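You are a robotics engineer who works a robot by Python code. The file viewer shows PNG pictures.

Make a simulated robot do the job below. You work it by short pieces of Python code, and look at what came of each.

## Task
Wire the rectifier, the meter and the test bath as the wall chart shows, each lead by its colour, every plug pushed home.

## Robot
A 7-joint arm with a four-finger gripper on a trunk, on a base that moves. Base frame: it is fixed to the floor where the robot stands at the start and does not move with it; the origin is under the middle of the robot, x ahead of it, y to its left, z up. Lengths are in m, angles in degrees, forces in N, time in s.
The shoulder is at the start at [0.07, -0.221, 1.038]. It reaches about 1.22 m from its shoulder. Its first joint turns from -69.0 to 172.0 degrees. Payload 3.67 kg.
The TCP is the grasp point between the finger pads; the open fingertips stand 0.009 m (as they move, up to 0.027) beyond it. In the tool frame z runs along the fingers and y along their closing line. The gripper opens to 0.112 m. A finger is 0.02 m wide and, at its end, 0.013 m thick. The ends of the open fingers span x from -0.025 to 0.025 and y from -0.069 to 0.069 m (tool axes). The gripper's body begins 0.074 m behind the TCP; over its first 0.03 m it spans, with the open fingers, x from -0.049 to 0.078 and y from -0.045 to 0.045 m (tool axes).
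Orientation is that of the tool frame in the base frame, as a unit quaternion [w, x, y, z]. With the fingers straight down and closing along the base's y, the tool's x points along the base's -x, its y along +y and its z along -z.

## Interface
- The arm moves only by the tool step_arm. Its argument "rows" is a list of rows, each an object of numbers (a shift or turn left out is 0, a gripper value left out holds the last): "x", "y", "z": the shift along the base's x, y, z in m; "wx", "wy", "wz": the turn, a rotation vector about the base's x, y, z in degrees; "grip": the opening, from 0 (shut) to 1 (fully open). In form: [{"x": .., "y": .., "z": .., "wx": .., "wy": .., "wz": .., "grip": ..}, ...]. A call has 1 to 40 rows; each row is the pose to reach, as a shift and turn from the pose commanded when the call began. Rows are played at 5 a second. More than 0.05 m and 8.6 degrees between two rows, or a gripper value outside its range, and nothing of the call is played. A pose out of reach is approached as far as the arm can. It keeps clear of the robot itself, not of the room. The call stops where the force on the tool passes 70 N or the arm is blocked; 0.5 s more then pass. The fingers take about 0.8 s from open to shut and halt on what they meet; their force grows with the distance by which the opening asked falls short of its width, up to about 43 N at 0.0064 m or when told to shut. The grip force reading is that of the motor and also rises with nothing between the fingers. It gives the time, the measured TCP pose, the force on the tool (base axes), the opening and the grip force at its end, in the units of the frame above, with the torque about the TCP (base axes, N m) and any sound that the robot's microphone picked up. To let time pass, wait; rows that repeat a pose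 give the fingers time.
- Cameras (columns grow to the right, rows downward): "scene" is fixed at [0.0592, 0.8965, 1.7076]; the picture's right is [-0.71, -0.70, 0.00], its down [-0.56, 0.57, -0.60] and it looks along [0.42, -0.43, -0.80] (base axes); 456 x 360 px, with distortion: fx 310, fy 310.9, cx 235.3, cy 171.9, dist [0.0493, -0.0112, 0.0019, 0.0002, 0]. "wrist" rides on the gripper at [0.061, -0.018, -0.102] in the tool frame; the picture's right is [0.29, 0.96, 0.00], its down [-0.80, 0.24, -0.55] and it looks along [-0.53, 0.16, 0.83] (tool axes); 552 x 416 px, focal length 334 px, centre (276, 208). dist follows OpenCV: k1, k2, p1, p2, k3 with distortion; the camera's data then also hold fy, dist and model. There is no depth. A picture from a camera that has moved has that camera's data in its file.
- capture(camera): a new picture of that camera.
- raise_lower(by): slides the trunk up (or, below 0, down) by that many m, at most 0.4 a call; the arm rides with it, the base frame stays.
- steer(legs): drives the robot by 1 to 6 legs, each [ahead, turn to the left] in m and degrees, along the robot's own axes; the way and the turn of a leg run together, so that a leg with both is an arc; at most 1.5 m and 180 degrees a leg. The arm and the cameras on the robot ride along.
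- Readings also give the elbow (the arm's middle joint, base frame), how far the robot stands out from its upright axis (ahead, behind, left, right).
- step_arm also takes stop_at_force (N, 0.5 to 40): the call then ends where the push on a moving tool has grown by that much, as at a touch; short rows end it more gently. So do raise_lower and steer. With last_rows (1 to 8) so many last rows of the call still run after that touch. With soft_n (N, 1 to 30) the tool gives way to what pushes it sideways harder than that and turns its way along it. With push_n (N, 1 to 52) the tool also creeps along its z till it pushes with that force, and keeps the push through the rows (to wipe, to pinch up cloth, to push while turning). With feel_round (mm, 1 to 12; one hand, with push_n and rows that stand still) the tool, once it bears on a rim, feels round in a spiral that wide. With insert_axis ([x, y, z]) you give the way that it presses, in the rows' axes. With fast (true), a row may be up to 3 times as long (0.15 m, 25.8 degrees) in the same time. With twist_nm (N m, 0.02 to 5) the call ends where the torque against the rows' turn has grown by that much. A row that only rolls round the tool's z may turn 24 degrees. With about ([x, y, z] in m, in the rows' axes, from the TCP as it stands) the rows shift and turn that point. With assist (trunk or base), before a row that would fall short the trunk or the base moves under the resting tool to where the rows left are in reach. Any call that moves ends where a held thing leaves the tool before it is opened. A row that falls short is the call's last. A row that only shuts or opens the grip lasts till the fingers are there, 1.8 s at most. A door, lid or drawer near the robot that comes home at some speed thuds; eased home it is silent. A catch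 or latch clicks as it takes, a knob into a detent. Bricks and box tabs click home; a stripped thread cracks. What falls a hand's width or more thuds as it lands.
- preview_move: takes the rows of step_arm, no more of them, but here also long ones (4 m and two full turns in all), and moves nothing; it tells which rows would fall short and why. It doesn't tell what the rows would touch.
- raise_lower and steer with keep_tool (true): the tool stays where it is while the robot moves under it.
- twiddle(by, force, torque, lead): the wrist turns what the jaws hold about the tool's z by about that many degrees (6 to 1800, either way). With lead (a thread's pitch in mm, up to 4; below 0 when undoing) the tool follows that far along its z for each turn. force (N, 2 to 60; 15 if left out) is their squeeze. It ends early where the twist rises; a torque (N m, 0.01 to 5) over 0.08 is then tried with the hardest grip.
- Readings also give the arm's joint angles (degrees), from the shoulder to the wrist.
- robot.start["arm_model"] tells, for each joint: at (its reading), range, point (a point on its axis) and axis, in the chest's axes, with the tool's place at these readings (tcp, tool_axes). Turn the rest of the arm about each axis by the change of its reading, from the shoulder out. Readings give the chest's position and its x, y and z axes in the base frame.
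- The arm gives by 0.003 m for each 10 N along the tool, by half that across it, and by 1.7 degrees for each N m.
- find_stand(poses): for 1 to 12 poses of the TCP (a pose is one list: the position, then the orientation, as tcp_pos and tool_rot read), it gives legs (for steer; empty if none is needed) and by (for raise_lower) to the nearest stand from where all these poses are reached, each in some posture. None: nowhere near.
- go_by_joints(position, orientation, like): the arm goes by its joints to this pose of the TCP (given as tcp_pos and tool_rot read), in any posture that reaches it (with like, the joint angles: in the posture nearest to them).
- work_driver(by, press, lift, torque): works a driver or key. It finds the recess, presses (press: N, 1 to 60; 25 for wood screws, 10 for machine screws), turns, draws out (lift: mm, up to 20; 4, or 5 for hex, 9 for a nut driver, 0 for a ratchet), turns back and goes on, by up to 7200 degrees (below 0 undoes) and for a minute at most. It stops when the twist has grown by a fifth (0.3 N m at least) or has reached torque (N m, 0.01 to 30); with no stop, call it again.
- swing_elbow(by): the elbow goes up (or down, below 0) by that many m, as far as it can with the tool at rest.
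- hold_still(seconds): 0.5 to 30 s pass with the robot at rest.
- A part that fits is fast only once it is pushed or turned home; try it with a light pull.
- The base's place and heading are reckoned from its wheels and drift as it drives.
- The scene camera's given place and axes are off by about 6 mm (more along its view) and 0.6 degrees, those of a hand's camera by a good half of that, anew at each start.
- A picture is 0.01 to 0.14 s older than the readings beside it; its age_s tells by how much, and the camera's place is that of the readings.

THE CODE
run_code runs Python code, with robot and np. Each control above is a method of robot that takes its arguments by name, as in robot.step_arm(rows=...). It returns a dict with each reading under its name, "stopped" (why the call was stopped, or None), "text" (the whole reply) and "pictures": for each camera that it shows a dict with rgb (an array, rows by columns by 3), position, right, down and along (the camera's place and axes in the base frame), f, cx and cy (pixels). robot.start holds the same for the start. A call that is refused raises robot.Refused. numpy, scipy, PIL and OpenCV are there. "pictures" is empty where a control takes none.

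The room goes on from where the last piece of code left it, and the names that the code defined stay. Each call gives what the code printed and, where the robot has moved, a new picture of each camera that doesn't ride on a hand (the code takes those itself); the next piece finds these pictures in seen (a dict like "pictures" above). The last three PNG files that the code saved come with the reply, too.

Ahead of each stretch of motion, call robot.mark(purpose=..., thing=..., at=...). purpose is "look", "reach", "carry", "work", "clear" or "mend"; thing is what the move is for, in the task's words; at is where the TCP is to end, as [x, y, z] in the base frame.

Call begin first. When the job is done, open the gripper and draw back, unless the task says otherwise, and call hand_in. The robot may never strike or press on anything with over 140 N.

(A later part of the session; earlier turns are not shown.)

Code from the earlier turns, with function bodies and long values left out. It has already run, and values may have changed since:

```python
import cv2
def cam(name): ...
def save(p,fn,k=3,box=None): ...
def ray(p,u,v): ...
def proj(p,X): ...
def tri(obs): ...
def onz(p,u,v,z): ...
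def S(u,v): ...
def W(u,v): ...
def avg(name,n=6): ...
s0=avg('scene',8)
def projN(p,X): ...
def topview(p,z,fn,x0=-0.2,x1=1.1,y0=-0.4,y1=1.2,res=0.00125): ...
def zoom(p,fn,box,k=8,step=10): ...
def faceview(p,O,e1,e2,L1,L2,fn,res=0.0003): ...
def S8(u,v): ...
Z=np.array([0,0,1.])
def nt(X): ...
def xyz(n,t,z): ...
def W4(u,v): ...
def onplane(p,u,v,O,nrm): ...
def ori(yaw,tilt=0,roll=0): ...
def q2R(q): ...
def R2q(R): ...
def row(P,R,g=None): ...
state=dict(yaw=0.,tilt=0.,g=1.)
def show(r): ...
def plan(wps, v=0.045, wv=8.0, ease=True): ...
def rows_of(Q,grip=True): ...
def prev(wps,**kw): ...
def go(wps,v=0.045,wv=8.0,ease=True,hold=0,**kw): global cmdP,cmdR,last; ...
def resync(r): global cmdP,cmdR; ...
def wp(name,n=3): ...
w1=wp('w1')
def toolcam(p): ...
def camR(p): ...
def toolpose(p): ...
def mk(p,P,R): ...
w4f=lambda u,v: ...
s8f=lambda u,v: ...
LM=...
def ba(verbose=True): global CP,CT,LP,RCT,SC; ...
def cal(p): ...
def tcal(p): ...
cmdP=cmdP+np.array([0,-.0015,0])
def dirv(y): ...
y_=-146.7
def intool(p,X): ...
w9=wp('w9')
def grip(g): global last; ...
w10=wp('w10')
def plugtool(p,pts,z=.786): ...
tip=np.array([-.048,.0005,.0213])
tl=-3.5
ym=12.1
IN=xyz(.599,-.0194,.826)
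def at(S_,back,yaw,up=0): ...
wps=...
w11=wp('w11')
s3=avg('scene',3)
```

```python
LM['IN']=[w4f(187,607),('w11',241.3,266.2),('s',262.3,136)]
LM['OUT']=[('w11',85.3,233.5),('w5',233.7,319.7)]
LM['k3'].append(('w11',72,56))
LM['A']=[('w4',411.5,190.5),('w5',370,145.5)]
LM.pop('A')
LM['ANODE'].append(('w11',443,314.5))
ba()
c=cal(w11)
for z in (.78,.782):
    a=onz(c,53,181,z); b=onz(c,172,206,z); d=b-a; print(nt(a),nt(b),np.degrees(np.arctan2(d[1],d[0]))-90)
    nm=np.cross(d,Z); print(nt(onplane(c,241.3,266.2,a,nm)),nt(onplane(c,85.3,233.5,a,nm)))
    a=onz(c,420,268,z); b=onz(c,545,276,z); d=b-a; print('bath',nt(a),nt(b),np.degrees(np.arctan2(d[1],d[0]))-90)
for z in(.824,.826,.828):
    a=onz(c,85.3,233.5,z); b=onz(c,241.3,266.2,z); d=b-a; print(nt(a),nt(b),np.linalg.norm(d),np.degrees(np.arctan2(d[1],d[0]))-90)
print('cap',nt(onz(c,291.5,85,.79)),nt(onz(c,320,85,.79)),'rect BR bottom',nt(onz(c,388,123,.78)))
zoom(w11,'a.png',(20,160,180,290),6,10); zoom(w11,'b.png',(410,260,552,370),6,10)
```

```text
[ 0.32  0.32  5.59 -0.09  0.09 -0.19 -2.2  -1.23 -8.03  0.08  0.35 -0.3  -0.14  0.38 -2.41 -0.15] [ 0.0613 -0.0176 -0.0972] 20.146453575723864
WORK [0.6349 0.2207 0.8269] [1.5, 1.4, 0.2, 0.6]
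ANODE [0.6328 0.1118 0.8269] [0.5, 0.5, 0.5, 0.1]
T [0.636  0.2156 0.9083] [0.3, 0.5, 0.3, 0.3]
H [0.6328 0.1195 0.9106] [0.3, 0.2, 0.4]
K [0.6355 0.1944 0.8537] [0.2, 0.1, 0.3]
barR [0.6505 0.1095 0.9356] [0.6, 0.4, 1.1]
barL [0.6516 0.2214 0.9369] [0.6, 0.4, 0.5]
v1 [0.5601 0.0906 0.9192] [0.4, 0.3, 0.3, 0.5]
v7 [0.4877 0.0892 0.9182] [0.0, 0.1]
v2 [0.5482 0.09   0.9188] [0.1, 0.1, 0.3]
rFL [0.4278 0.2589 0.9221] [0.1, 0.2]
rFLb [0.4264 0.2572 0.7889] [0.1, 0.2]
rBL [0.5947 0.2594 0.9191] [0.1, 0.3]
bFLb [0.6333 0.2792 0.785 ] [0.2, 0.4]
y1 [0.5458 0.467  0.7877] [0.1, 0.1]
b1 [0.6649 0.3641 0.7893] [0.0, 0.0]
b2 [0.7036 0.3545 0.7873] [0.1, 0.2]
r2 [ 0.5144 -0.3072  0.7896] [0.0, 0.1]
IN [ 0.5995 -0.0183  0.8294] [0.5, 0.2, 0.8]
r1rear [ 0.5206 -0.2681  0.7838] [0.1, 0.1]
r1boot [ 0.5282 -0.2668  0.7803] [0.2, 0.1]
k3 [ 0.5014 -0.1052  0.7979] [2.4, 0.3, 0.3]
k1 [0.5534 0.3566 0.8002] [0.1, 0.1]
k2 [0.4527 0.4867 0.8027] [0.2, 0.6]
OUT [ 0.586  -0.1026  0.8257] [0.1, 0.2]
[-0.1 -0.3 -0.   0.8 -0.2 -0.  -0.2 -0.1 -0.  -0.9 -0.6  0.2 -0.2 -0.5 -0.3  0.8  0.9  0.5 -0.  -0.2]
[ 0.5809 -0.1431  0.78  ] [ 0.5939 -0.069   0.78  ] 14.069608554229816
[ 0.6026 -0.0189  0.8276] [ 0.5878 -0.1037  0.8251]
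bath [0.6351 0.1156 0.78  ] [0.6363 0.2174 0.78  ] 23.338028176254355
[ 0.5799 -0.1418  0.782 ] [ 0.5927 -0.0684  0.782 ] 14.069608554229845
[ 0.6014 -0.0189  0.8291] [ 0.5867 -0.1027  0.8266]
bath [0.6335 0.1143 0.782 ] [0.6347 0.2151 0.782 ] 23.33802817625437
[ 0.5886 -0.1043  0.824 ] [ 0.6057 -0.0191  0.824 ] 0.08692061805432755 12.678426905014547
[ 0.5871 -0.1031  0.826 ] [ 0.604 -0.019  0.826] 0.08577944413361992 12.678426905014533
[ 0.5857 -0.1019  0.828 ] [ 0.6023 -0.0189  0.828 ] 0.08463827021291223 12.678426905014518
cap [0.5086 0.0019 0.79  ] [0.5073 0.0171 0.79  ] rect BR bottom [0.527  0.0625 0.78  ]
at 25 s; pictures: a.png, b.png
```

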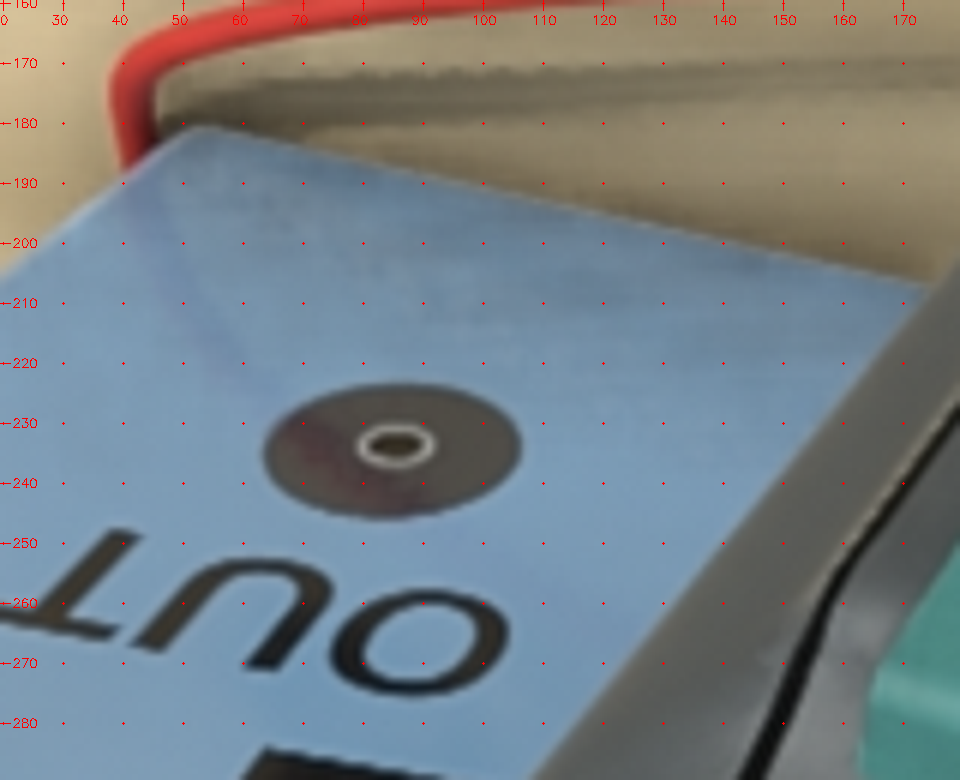

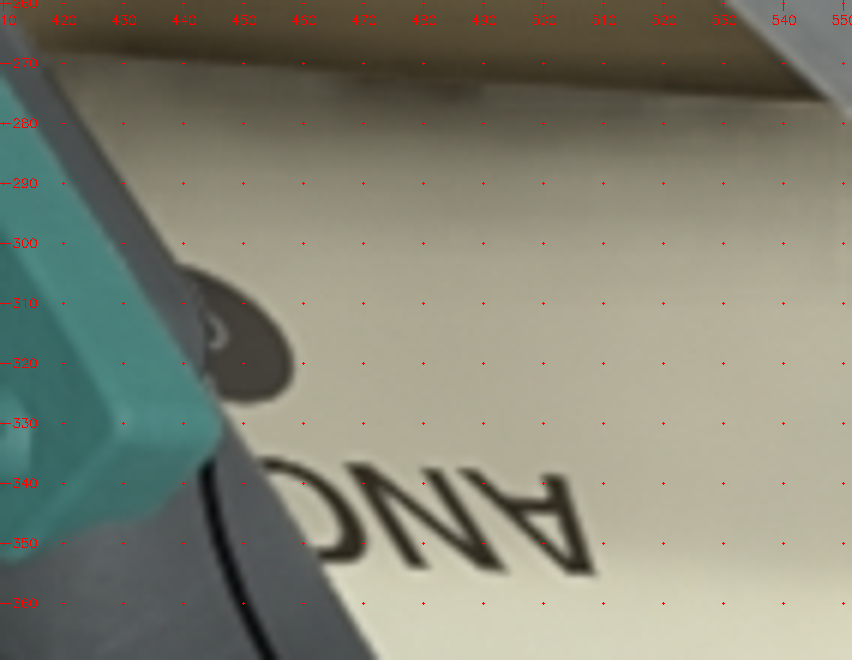

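```python
IN=xyz(.603,-.019,.827); ym=13.2
r=go([(at(IN,.014,ym,.001),ym,tl,None),(at(IN,.005,ym,.0005),ym,tl,None)],v=.015)
def check(name,S_,box=(205,215,295,320)):
    p=wp(name); c=cal(p); P,R=toolpose(p); tp_=P+R.apply(tip)
    print('tip',nt(tp_),'tip px',proj(c,tp_),'socket px',proj(c,S_),'pose-cmd mm',((P-cmdP)*1e3).round(1))
    zoom(p,'wz.png',box,9,10); return p
w12=check('w12',IN); zoom(w12,'w.png',(0,0,552,416),2,50)
```

```text
stop None | nt [ 0.5526 -0.0095  0.8501] F(ntz) [1.  0.5 0.5] M [0.02, -0.01, -0.03] w 0.0128 ff 42.5 j [107.5, 6.6, 78.0, 110.2, 107.2, 75.3, -94.0] t 26.1
   > joints allow a turn about the tool's z of: [270.0, -80.0]
   err mm [ 0.2  0.5 -1.6] deg [ 0.02  0.31 -0.22]
tip [ 0.5982 -0.0182  0.8268] tip px [245.3792 262.5886] socket px [243.1085 270.5531] pose-cmd mm [ 0.2  0.1 -0.6]
at 26 s; pictures: scene, wz.png, w.png
```

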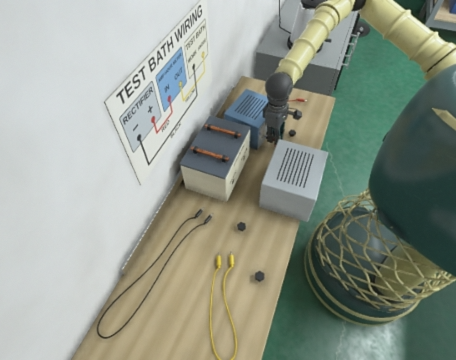

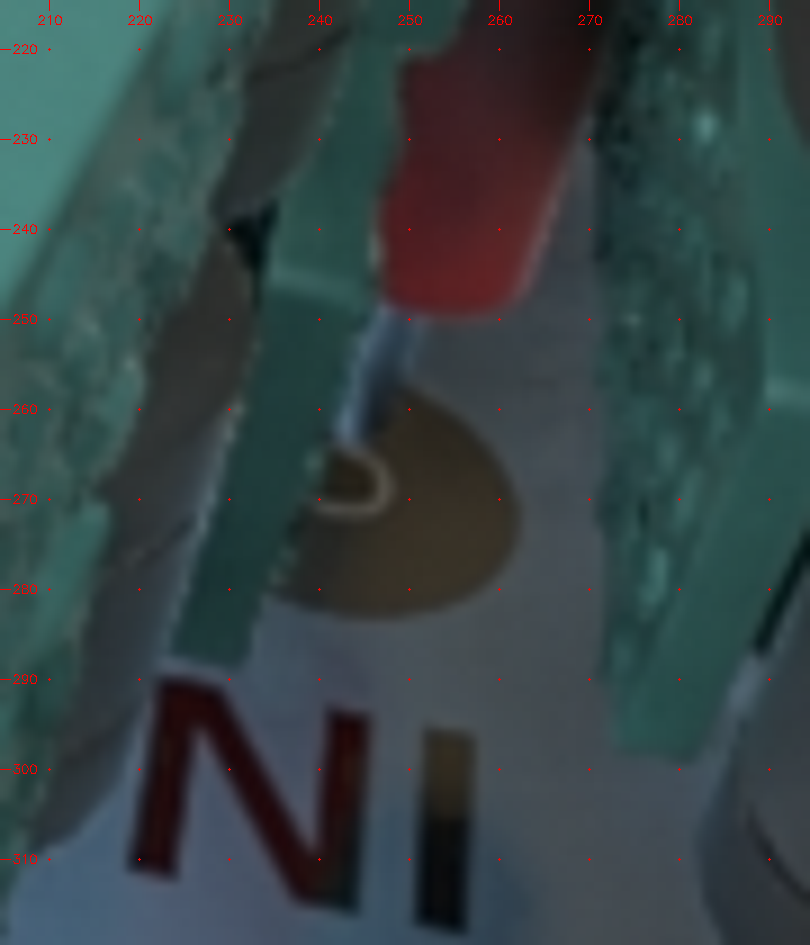

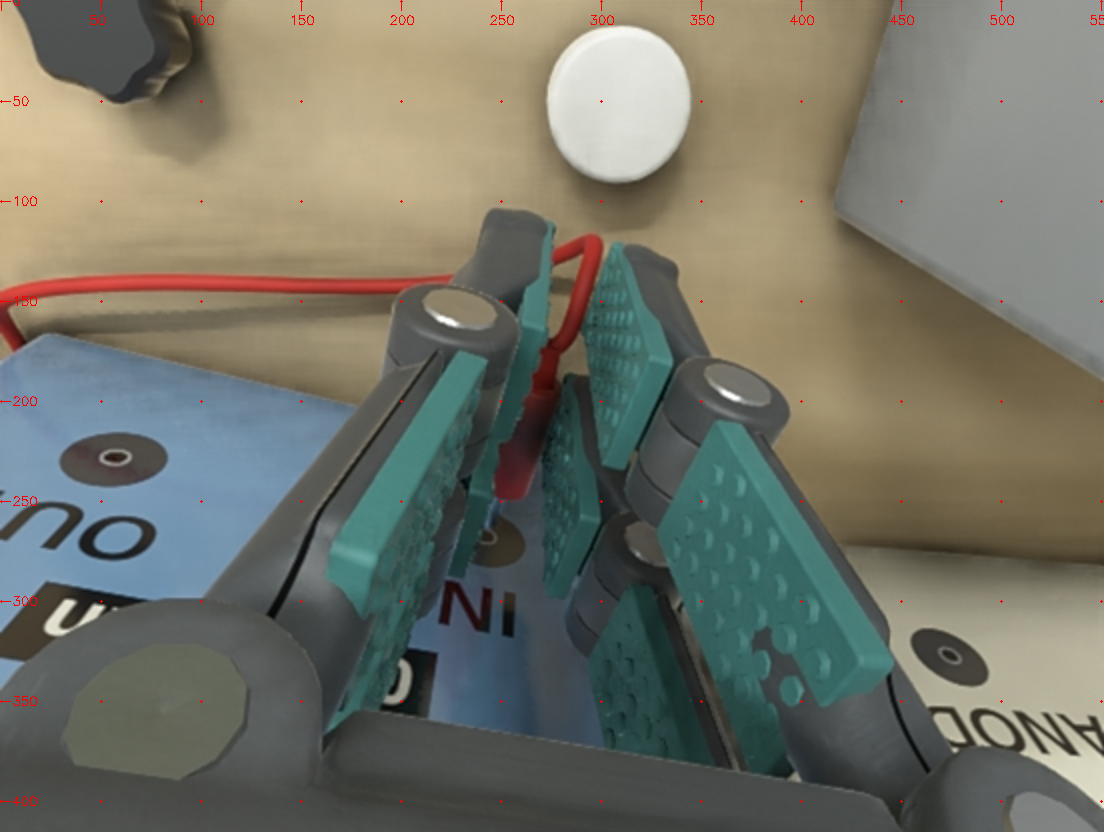

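```python
robot.mark(purpose='work',thing='red lead plug into meter IN',at=list(map(float,at(IN,-.014,ym))))
def push(target,f,v=.0015,hold=0):
    global cmdP
    P0=cmdP.copy(); r=go([(target,state['yaw'],state['tilt'],None)],v=v,ease=False,stop_at_force=f,hold=hold)
    if r['stopped']:
        d=(target-P0)/np.linalg.norm(target-P0); cmdP=P0+d*((cmdP-P0)@d)
    return r
r=push(at(IN,-.012,ym,.0005),5)
w13=check('w13',IN); zoom(w13,'w.png',(0,0,552,416),2,50)
```

```text
stop stopped in row 6: the force on the tool changed by as much as was asked; the commanded pose now lies on the row's line, as far along as the tool got | nt [ 0.5571 -0.0118  0.8519] F(ntz) [ 0.7 -0.7  0.1] M [0.0, -0.03, 0.03] w 0.0128 ff 43.3 j [107.4, 6.6, 78.0, 109.7, 107.2, 75.4, -95.0] t 27.9
   > joints allow a turn about the tool's z of: [260.0, -80.0]
   > stopped in row 6: the force on the tool changed by as much as was asked; the commanded pose now lies on the row's line, as far along as the tool got
tip [ 0.6029 -0.0194  0.8281] tip px [245.3792 262.5886] socket px [246.3374 261.3508] pose-cmd mm [ 0.  -0.7  0.6]
at 28 s; pictures: scene, wz.png, w.png
```

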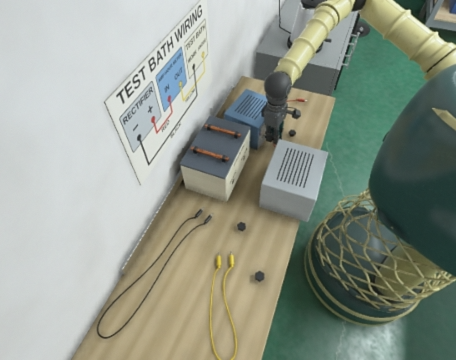

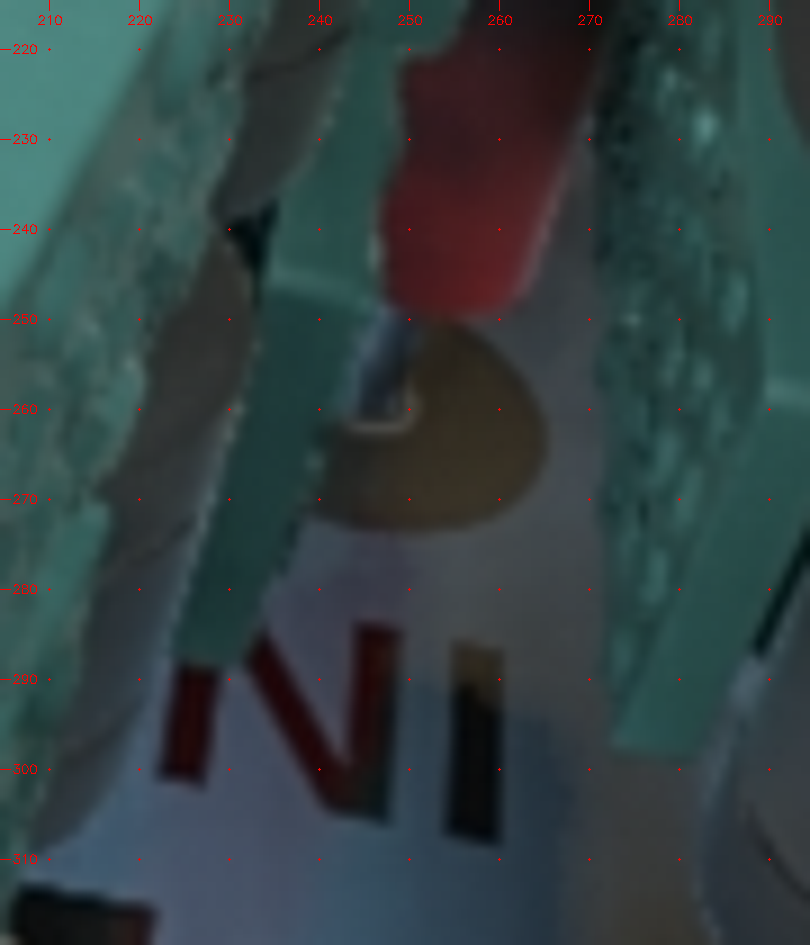

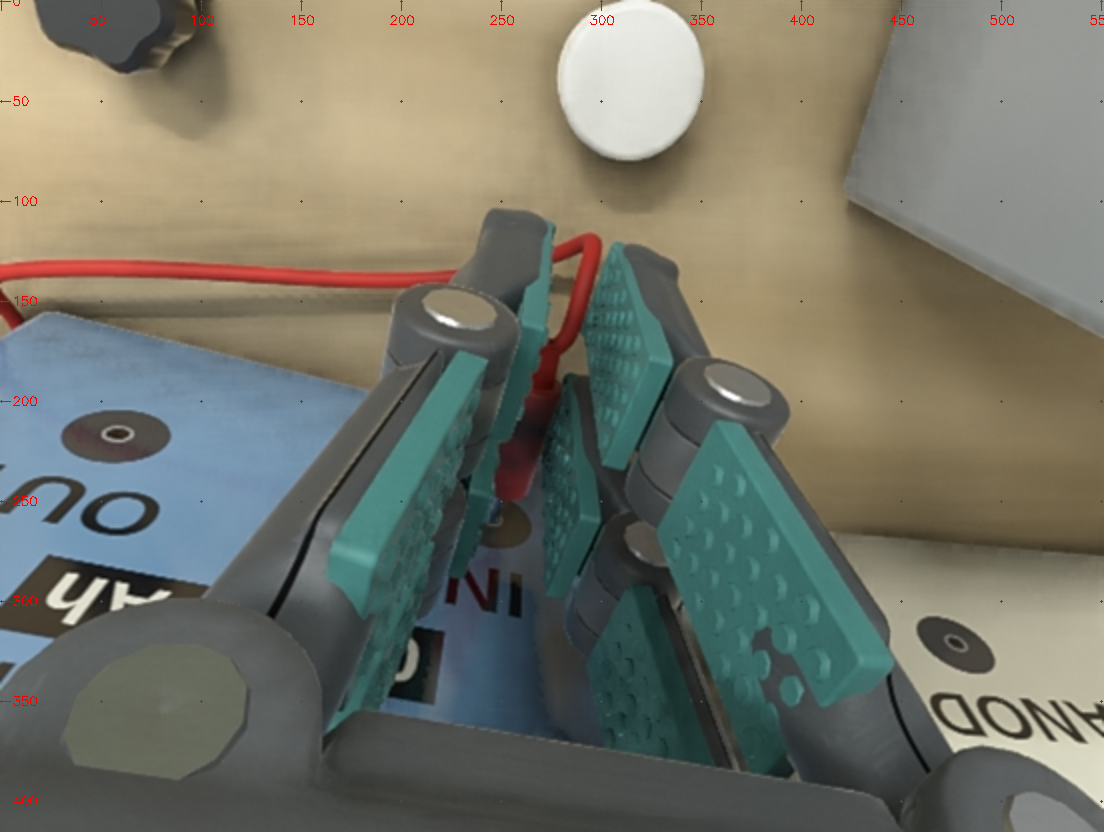

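```python
r=push(at(IN,-.008,ym,.0003),16,hold=2)
w14=check('w14',IN); zoom(w14,'w.png',(0,0,552,416),2,50)
def track(pa,pb,u,v,h=16,sr=45):
    A=cv2.cvtColor(pa['rgb'],cv2.COLOR_RGB2GRAY).astype(np.float32); B=cv2.cvtColor(pb['rgb'],cv2.COLOR_RGB2GRAY).astype(np.float32)
    t=cv2.getRectSubPix(A,(2*h+1,2*h+1),(u,v)); b=cv2.getRectSubPix(B,(2*(h+sr)+1,2*(h+sr)+1),(u,v))
    m=cv2.matchTemplate(b,t,cv2.TM_CCOEFF_NORMED); j,i=np.unravel_index(m.argmax(),m.shape)
    f=lambda a,b,c:(a-c)/(2*(a-2*b+c))
    return u+i-sr+f(*m[j,i-1:i+2]),v+j-sr+f(*m[j-1:j+2,i])
for p in (w12,w13,w14):
    a=track(w12,p,57,228); b=track(w12,p,474,327); print(np.round(a,1),np.round(b,1),nt(onz(cal(p),*a,.827)),nt(onz(cal(p),*b,.827)))
```

```text
stop None | nt [ 0.5638 -0.0123  0.8526] F(ntz) [-6.5 -1.1  2.6] M [-0.03, -0.06, -0.11] w 0.0128 ff 42.9 j [107.3, 6.4, 77.9, 108.8, 107.3, 75.7, -95.5] t 29.6
   > mean force: [-4.93, -3.2, 3.13]
   > joints allow a turn about the tool's z of: [260.0, -80.0]
   err mm [-1.1 -0.5  1.1] deg [-0.18  0.17  0.24]
tip [ 0.6089 -0.0202  0.8278] tip px [245.3792 262.5886] socket px [248.9382 251.931 ] pose-cmd mm [-1.8 -0.7  0.7]
[ 57. 228.] [474. 327.] [ 0.5856 -0.1019  0.827 ] [0.6328 0.1105 0.827 ]
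[ 58.2 216.3] [477.2 320.9] [ 0.5858 -0.1023  0.827 ] [0.6328 0.1107 0.827 ]
[ 58.1 206.5] [483.8 314.9] [ 0.5865 -0.1021  0.827 ] [0.6334 0.1109 0.827 ]
at 30 s; pictures: scene, wz.png, w.png
```

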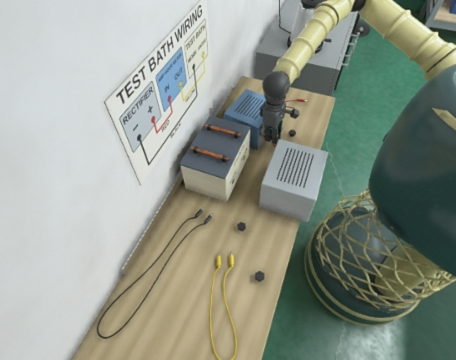

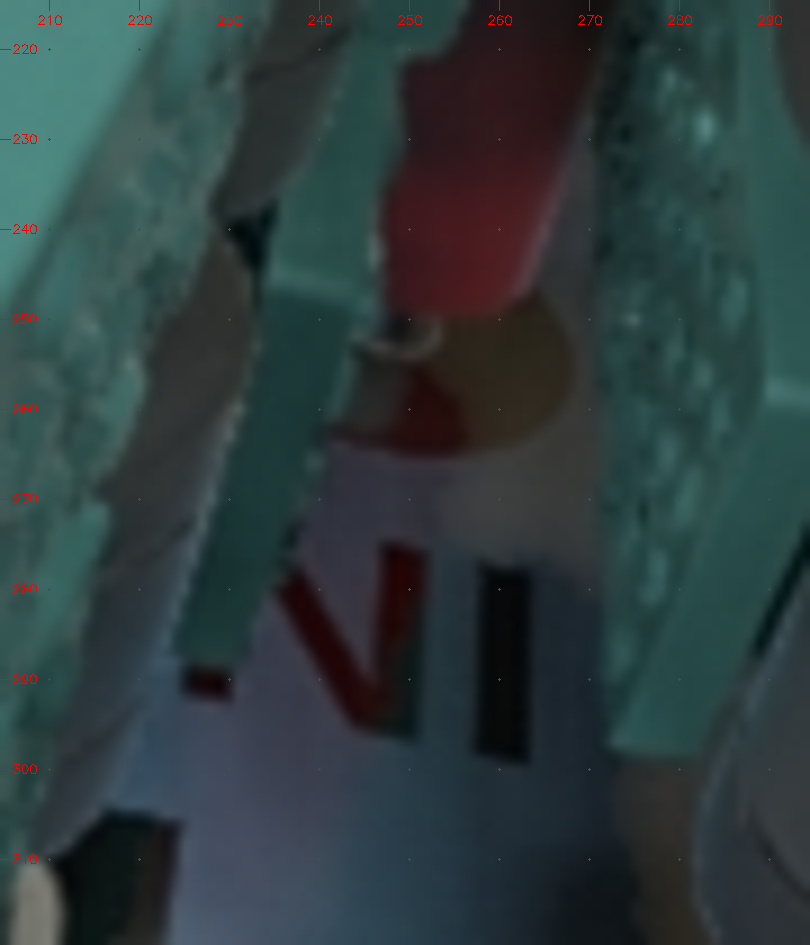

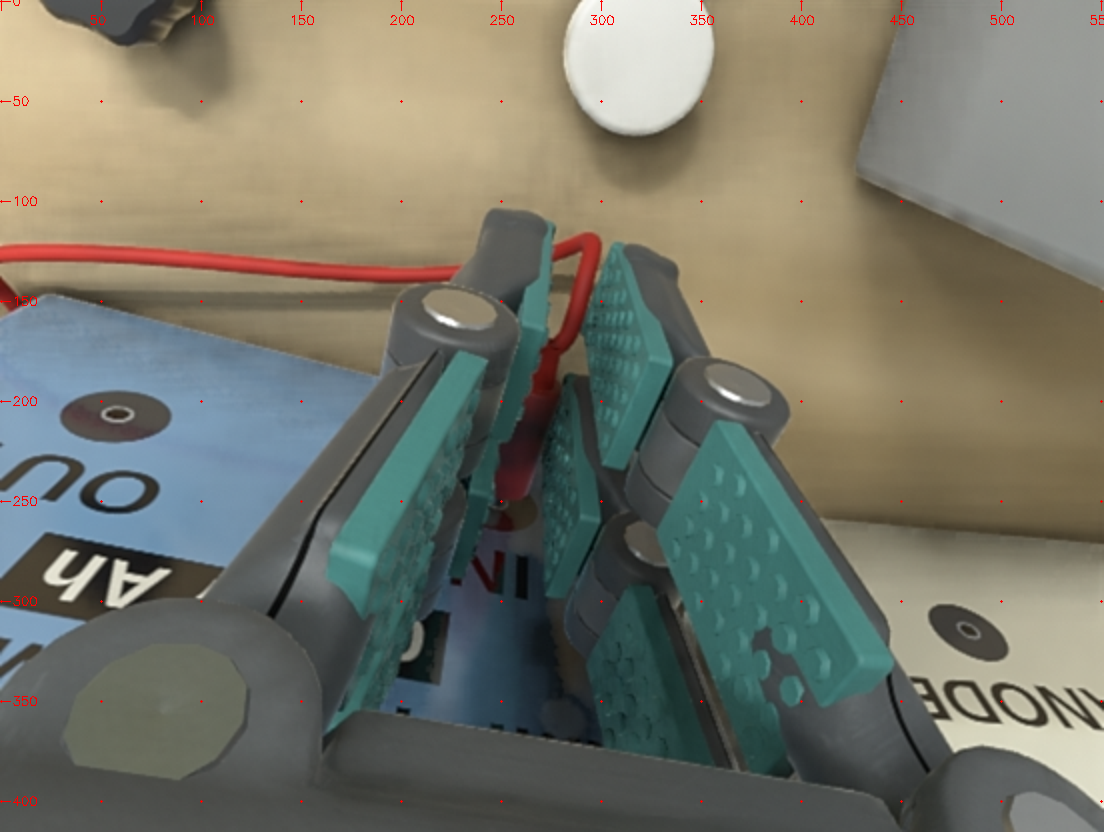

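```python
IN2=IN+dirv(ym+90)*-.0003
r=push(at(IN2,-.017,ym,.0012),7,hold=2)
w15=check('w15',IN); zoom(w15,'w.png',(0,0,552,416),2,50)
for p in (w15,):
    a=track(w12,p,57,228); b=track(w12,p,474,327); print(np.round(a,1),np.round(b,1),nt(onz(cal(p),*a,.827)),nt(onz(cal(p),*b,.827)))
```

```text
stop stopped in row 4: the force on the tool changed by as much as was asked; the commanded pose now lies on the row's line, as far along as the tool got | nt [ 0.5665 -0.012   0.8518] F(ntz) [-0.9 -0.7  3.8] M [0.0, -0.13, 0.01] w 0.0128 ff 43.0 j [107.3, 6.4, 77.9, 108.6, 107.1, 75.6, -95.8] t 31.0
   > joints allow a turn about the tool's z of: [260.0, -80.0]
   > stopped in row 4: the force on the tool changed by as much as was asked; the commanded pose now lies on the row's line, as far along as the tool got
tip [ 0.612  -0.0207  0.8271] tip px [245.3792 262.5886] socket px [250.3559 247.7303] pose-cmd mm [-0.2 -0.3 -0.3]
[ 57.7 199.6] [486.9 310.1] [ 0.5857 -0.1014  0.827 ] [0.6323 0.1101 0.827 ]
at 31 s; pictures: scene, wz.png, w.png
```

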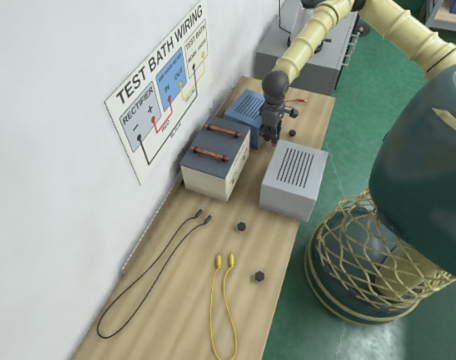

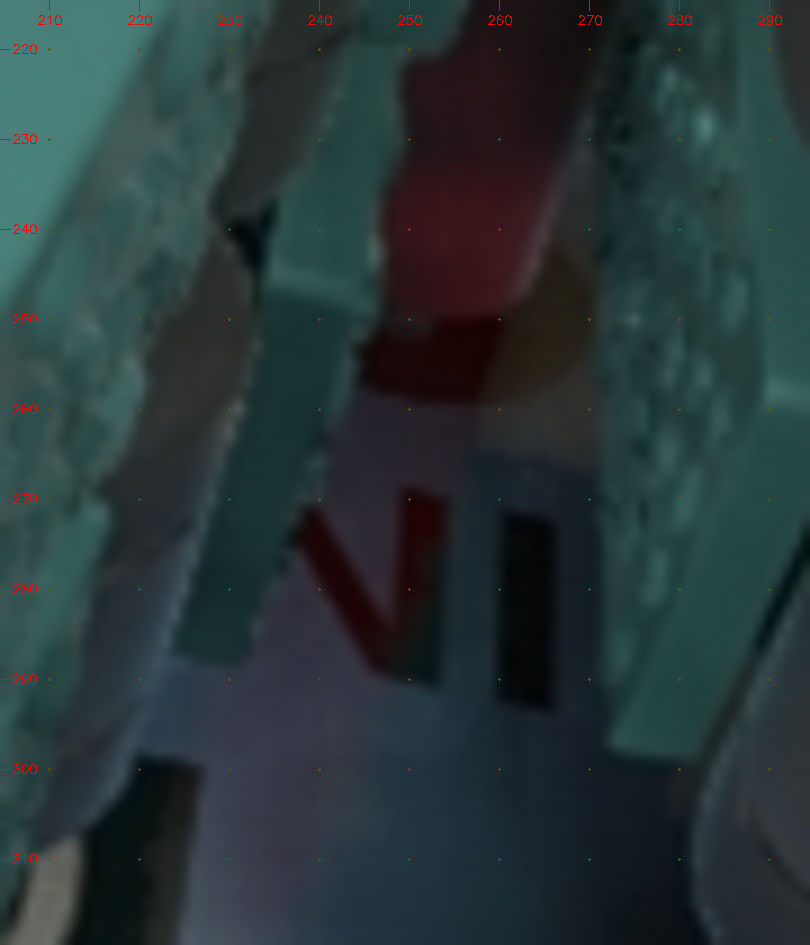

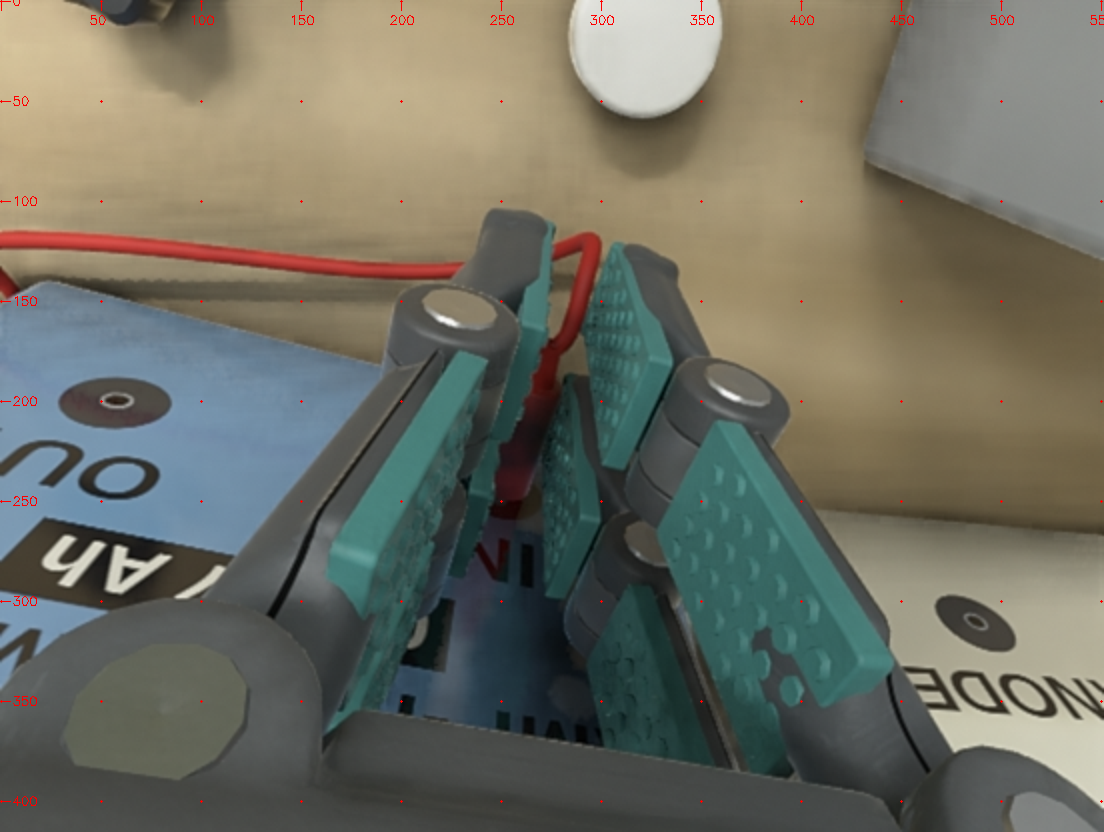

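```python
c=cal(w11); O=onz(c,85.3,233.5,.827); nm=dirv(ym)
for u,v in [(63.3,235.5),(106.3,234),(84,245.8),(87,223.2)]:
    d=onplane(c,u,v,O,nm)-O; print(round(d@dirv(ym+90),4),round(d[2],4))
def circ(cen,ax,r,n=180):
    a=np.cross(ax,[0,1,0] if abs(ax[1])<.9 else [1,0,0]); a/=np.linalg.norm(a); b=np.cross(ax,a); t=np.linspace(0,2*np.pi,n)
    return cen+r*(np.outer(np.cos(t),a)+np.outer(np.sin(t),b))
tcm=tcal(w15); ax=np.array([-np.cos(np.radians(3.5)),0,-np.sin(np.radians(3.5))])
for d in np.arange(0,.0171,.001):
    cen=tip-ax*d; print(round(d,3),proj(tcm,cen).round(1),[round(projN(tcm,circ(cen,ax,r))[1].max(),1) for r in (.006,.011,.012)])
```

```text
-0.0086 0.005
0.0095 -0.0031
0.0037 0.0097
-0.0031 -0.0089
0.0 [245.4 262.6] [np.float64(271.4), np.float64(279.1), np.float64(280.7)]
0.001 [245.9 261. ] [np.float64(269.8), np.float64(277.5), np.float64(279.1)]
0.002 [246.4 259.4] [np.float64(268.2), np.float64(275.9), np.float64(277.5)]
0.003 [246.9 257.8] [np.float64(266.6), np.float64(274.2), np.float64(275.8)]
0.004 [247.5 256.2] [np.float64(264.9), np.float64(272.6), np.float64(274.2)]
0.005 [248.  254.6] [np.float64(263.3), np.float64(270.9), np.float64(272.5)]
0.006 [248.5 253. ] [np.float64(261.6), np.float64(269.3), np.float64(270.8)]
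0.007 [249.1 251.3] [np.float64(260.0), np.float64(267.6), np.float64(269.2)]
0.008 [249.6 249.7] [np.float64(258.3), np.float64(265.9), np.float64(267.5)]
0.009 [250.2 248. ] [np.float64(256.6), np.float64(264.2), np.float64(265.8)]
0.01 [250.7 246.4] [np.float64(254.9), np.float64(262.5), np.float64(264.0)]
0.011 [251.3 244.7] [np.float64(253.2), np.float64(260.8), np.float64(262.3)]
0.012 [251.8 243. ] [np.float64(251.5), np.float64(259.0), np.float64(260.6)]
0.013 [252.4 241.3] [np.float64(249.8), np.float64(257.3), np.float64(258.8)]
0.014 [252.9 239.6] [np.float64(248.1), np.float64(255.5), np.float64(257.1)]
0.015 [253.5 237.9] [np.float64(246.3), np.float64(253.8), np.float64(255.3)]
0.016 [254.1 236.1] [np.float64(244.6), np.float64(252.0), np.float64(253.5)]
0.017 [254.6 234.4] [np.float64(242.8), np.float64(250.2), np.float64(251.7)]
at 31 s; pictures: none, as the robot has not moved
```

```python
r=push(cmdP+dirv(ym)*.0052+Z*.0011,18,v=.0013,hold=2)
w16=check('w16',IN); zoom(w16,'w.png',(0,0,552,416),2,50)
for p in (w16,):
    a=track(w12,p,57,228); b=track(w12,p,474,327); print(np.round(a,1),np.round(b,1),nt(onz(cal(p),*a,.827)),nt(onz(cal(p),*b,.827)))
```

```text
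stop None | nt [ 0.5685 -0.0133  0.8524] F(ntz) [-8.9  0.2  0.7] M [-0.07, 0.13, -0.05] w 0.0128 ff 43.1 j [107.1, 6.4, 77.9, 107.9, 107.6, 76.0, -96.4] t 32.6
   > mean force: [-8.18, -3.18, 0.78]
   > joints allow a turn about the tool's z of: [260.0, -80.0]
   > heard: snap
   err mm [-2.8 -1.  -0.3] deg [-0.1   0.41  0.24]
tip [ 0.614  -0.0212  0.8276] tip px [245.3792 262.5886] socket px [251.8446 243.4638] pose-cmd mm [-3.  -1.  -0.5]
[ 58.  195.4] [489.3 307.9] [ 0.586  -0.1018  0.827 ] [0.6332 0.1107 0.827 ]
at 33 s; pictures: scene, wz.png, w.png
```

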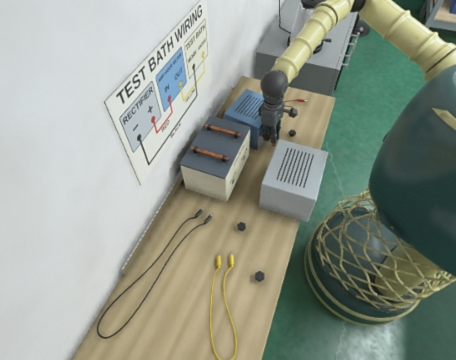

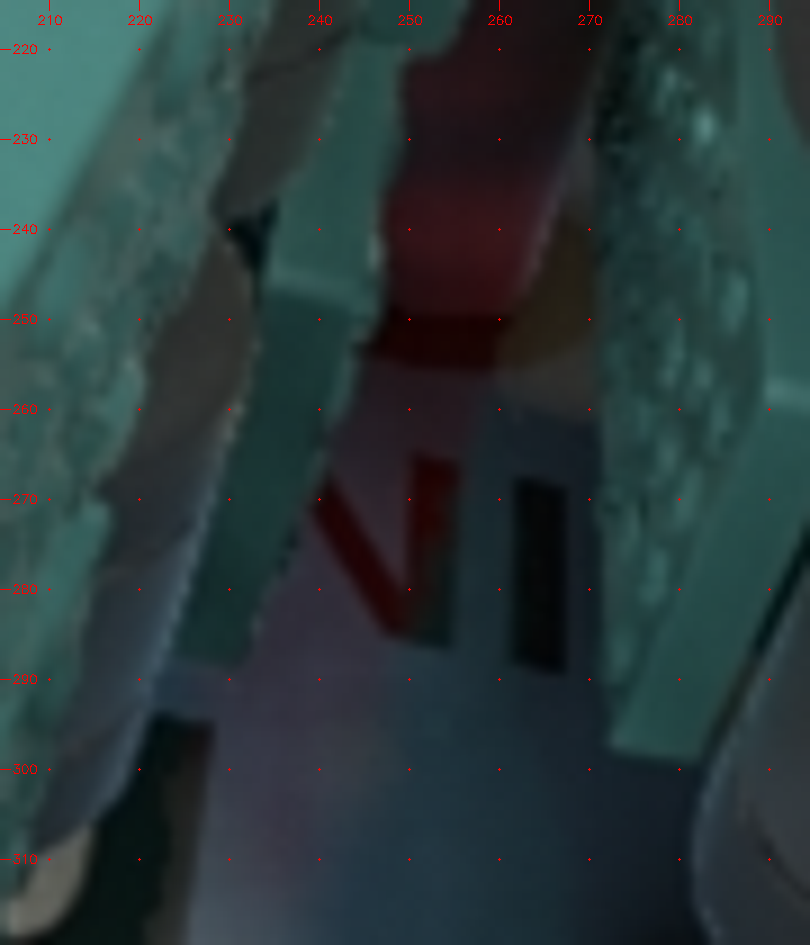

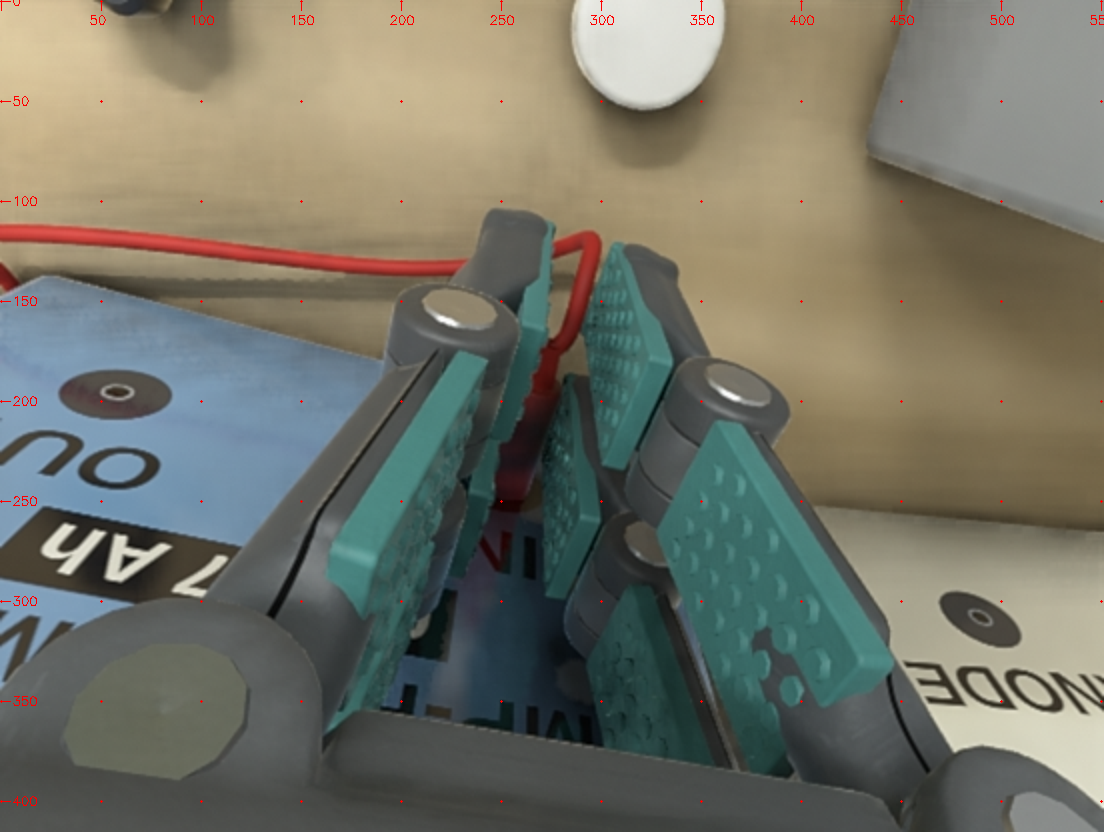

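```python
r=go([(cmdP-dirv(ym)*.0039,ym,tl,None)],v=.002,ease=False,hold=2)
w17=check('w17',IN)
print('far red',[nt(onz(SC,u,v,.786)) for u,v in [(296,99),(303.5,99.8),(306,100)]])
```

```text
stop None | nt [ 0.5685 -0.0133  0.8522] F(ntz) [ 3.4 -0.8 -3. ] M [-0.02, 0.0, -0.06] w 0.0128 ff 43.0 j [107.3, 6.4, 77.9, 108.3, 107.3, 75.8, -96.1] t 33.5
   > mean force: [3.55, -0.27, -2.9]
   > joints allow a turn about the tool's z of: [260.0, -80.0]
   err mm [ 0.9 -0.1 -0.5] deg [0.03 0.31 0.24]
tip [ 0.6142 -0.022   0.8276] tip px [245.3792 262.5886] socket px [253.4357 243.2495] pose-cmd mm [ 1.2 -0.7 -0.7]
far red [array([ 0.5331, -0.3209,  0.786 ]), array([ 0.5007, -0.327 ,  0.786 ]), array([ 0.49  , -0.3295,  0.786 ])]
at 34 s; pictures: scene, wz.png
```

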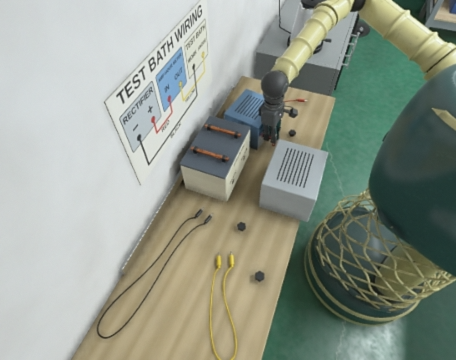

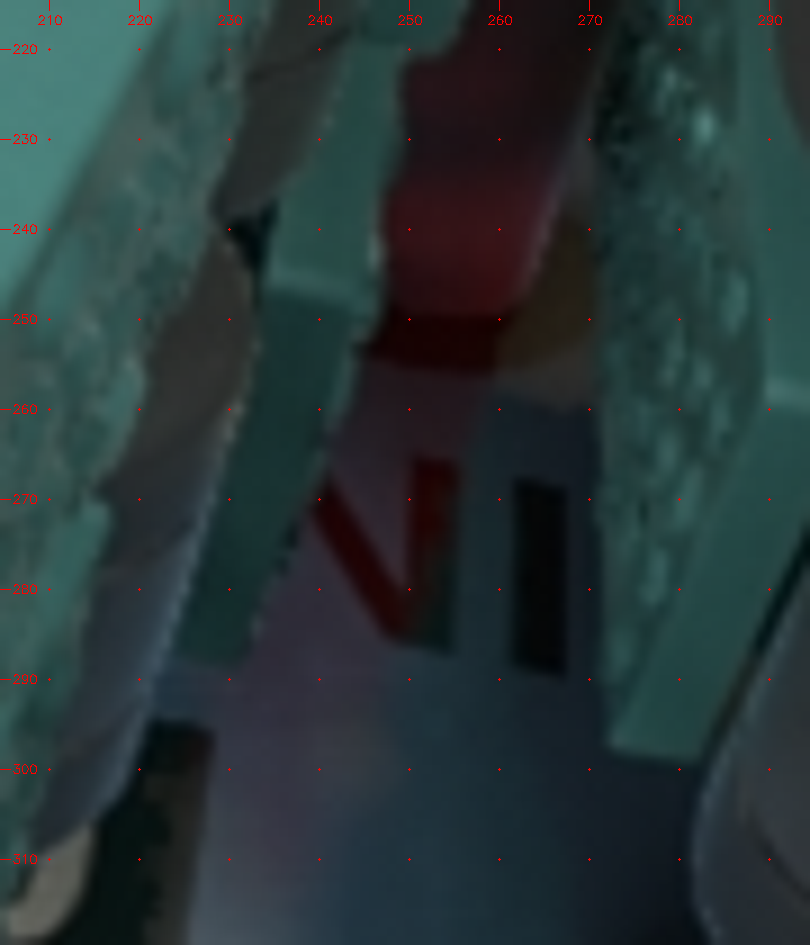

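```python
robot.mark(purpose='clear',thing='red lead plug in meter IN',at=list(map(float,cmdP-dirv(ym)*.02+Z*.07)))
grip(.26)
r=go([(cmdP-dirv(ym)*.004+Z*.03,ym,tl,None),(cmdP-dirv(ym)*.02+Z*.07,ym-8,tl,None)],v=.035)
w18=wp('w18')
robot.mark(purpose='reach',thing='red lead, second plug',at=list(map(float,xyz(.536,-.321,.81))))
r=go([(xyz(.53,-.05,.96),-25,0,None),(xyz(.536,-.32,.96),-135,2,None),(xyz(.536,-.321,.865),-146,2,None)])
w19=wp('w19'); zoom(w18,'a.png',(0,0,552,416),2,50); zoom(w19,'w.png',(0,0,552,416),2,50); zoom(w19,'wz.png',(220,80,340,220),7,10)
```

```text
stop None | nt [ 0.5682 -0.0116  0.8519] F(ntz) [-0.1  0.9 -0.2] M [0.0, 0.0, 0.0] w 0.0288 ff 0.0 j [107.2, 6.4, 77.9, 108.3, 107.3, 75.7, -96.0] t 34.5
   > mean force: [0.11, 0.15, 0.01]
   > joints allow a turn about the tool's z of: [260.0, -80.0]
stop None | nt [ 0.548  -0.0101  0.9227] F(ntz) [ 0.1 -0.5 -0.2] M [0.04, 0.0, -0.01] w 0.0288 ff 0.0 j [112.2, 7.8, 81.7, 110.0, 112.9, 77.9, -87.3] t 35.8
   > joints allow a turn about the tool's z of: [290.0, -90.0]
   err mm [ 0.4 -0.9 -0. ] deg [ 0.04  0.06 -0.16]
stop None | nt [ 0.5352 -0.3196  0.8631] F(ntz) [ 0.2 -0.6 -0.3] M [-0.01, 0.02, 0.0] w 0.0288 ff 0.1 j [128.7, 29.8, 49.3, 118.0, 115.2, 62.2, 34.8] t 40.5
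   > joints allow a turn about the tool's z of: [170.0, -210.0]
   err mm [-1.3  0.9 -1.9] deg [-0.28  0.19  0.19]
at 40 s; pictures: scene, a.png, w.png, wz.png
```

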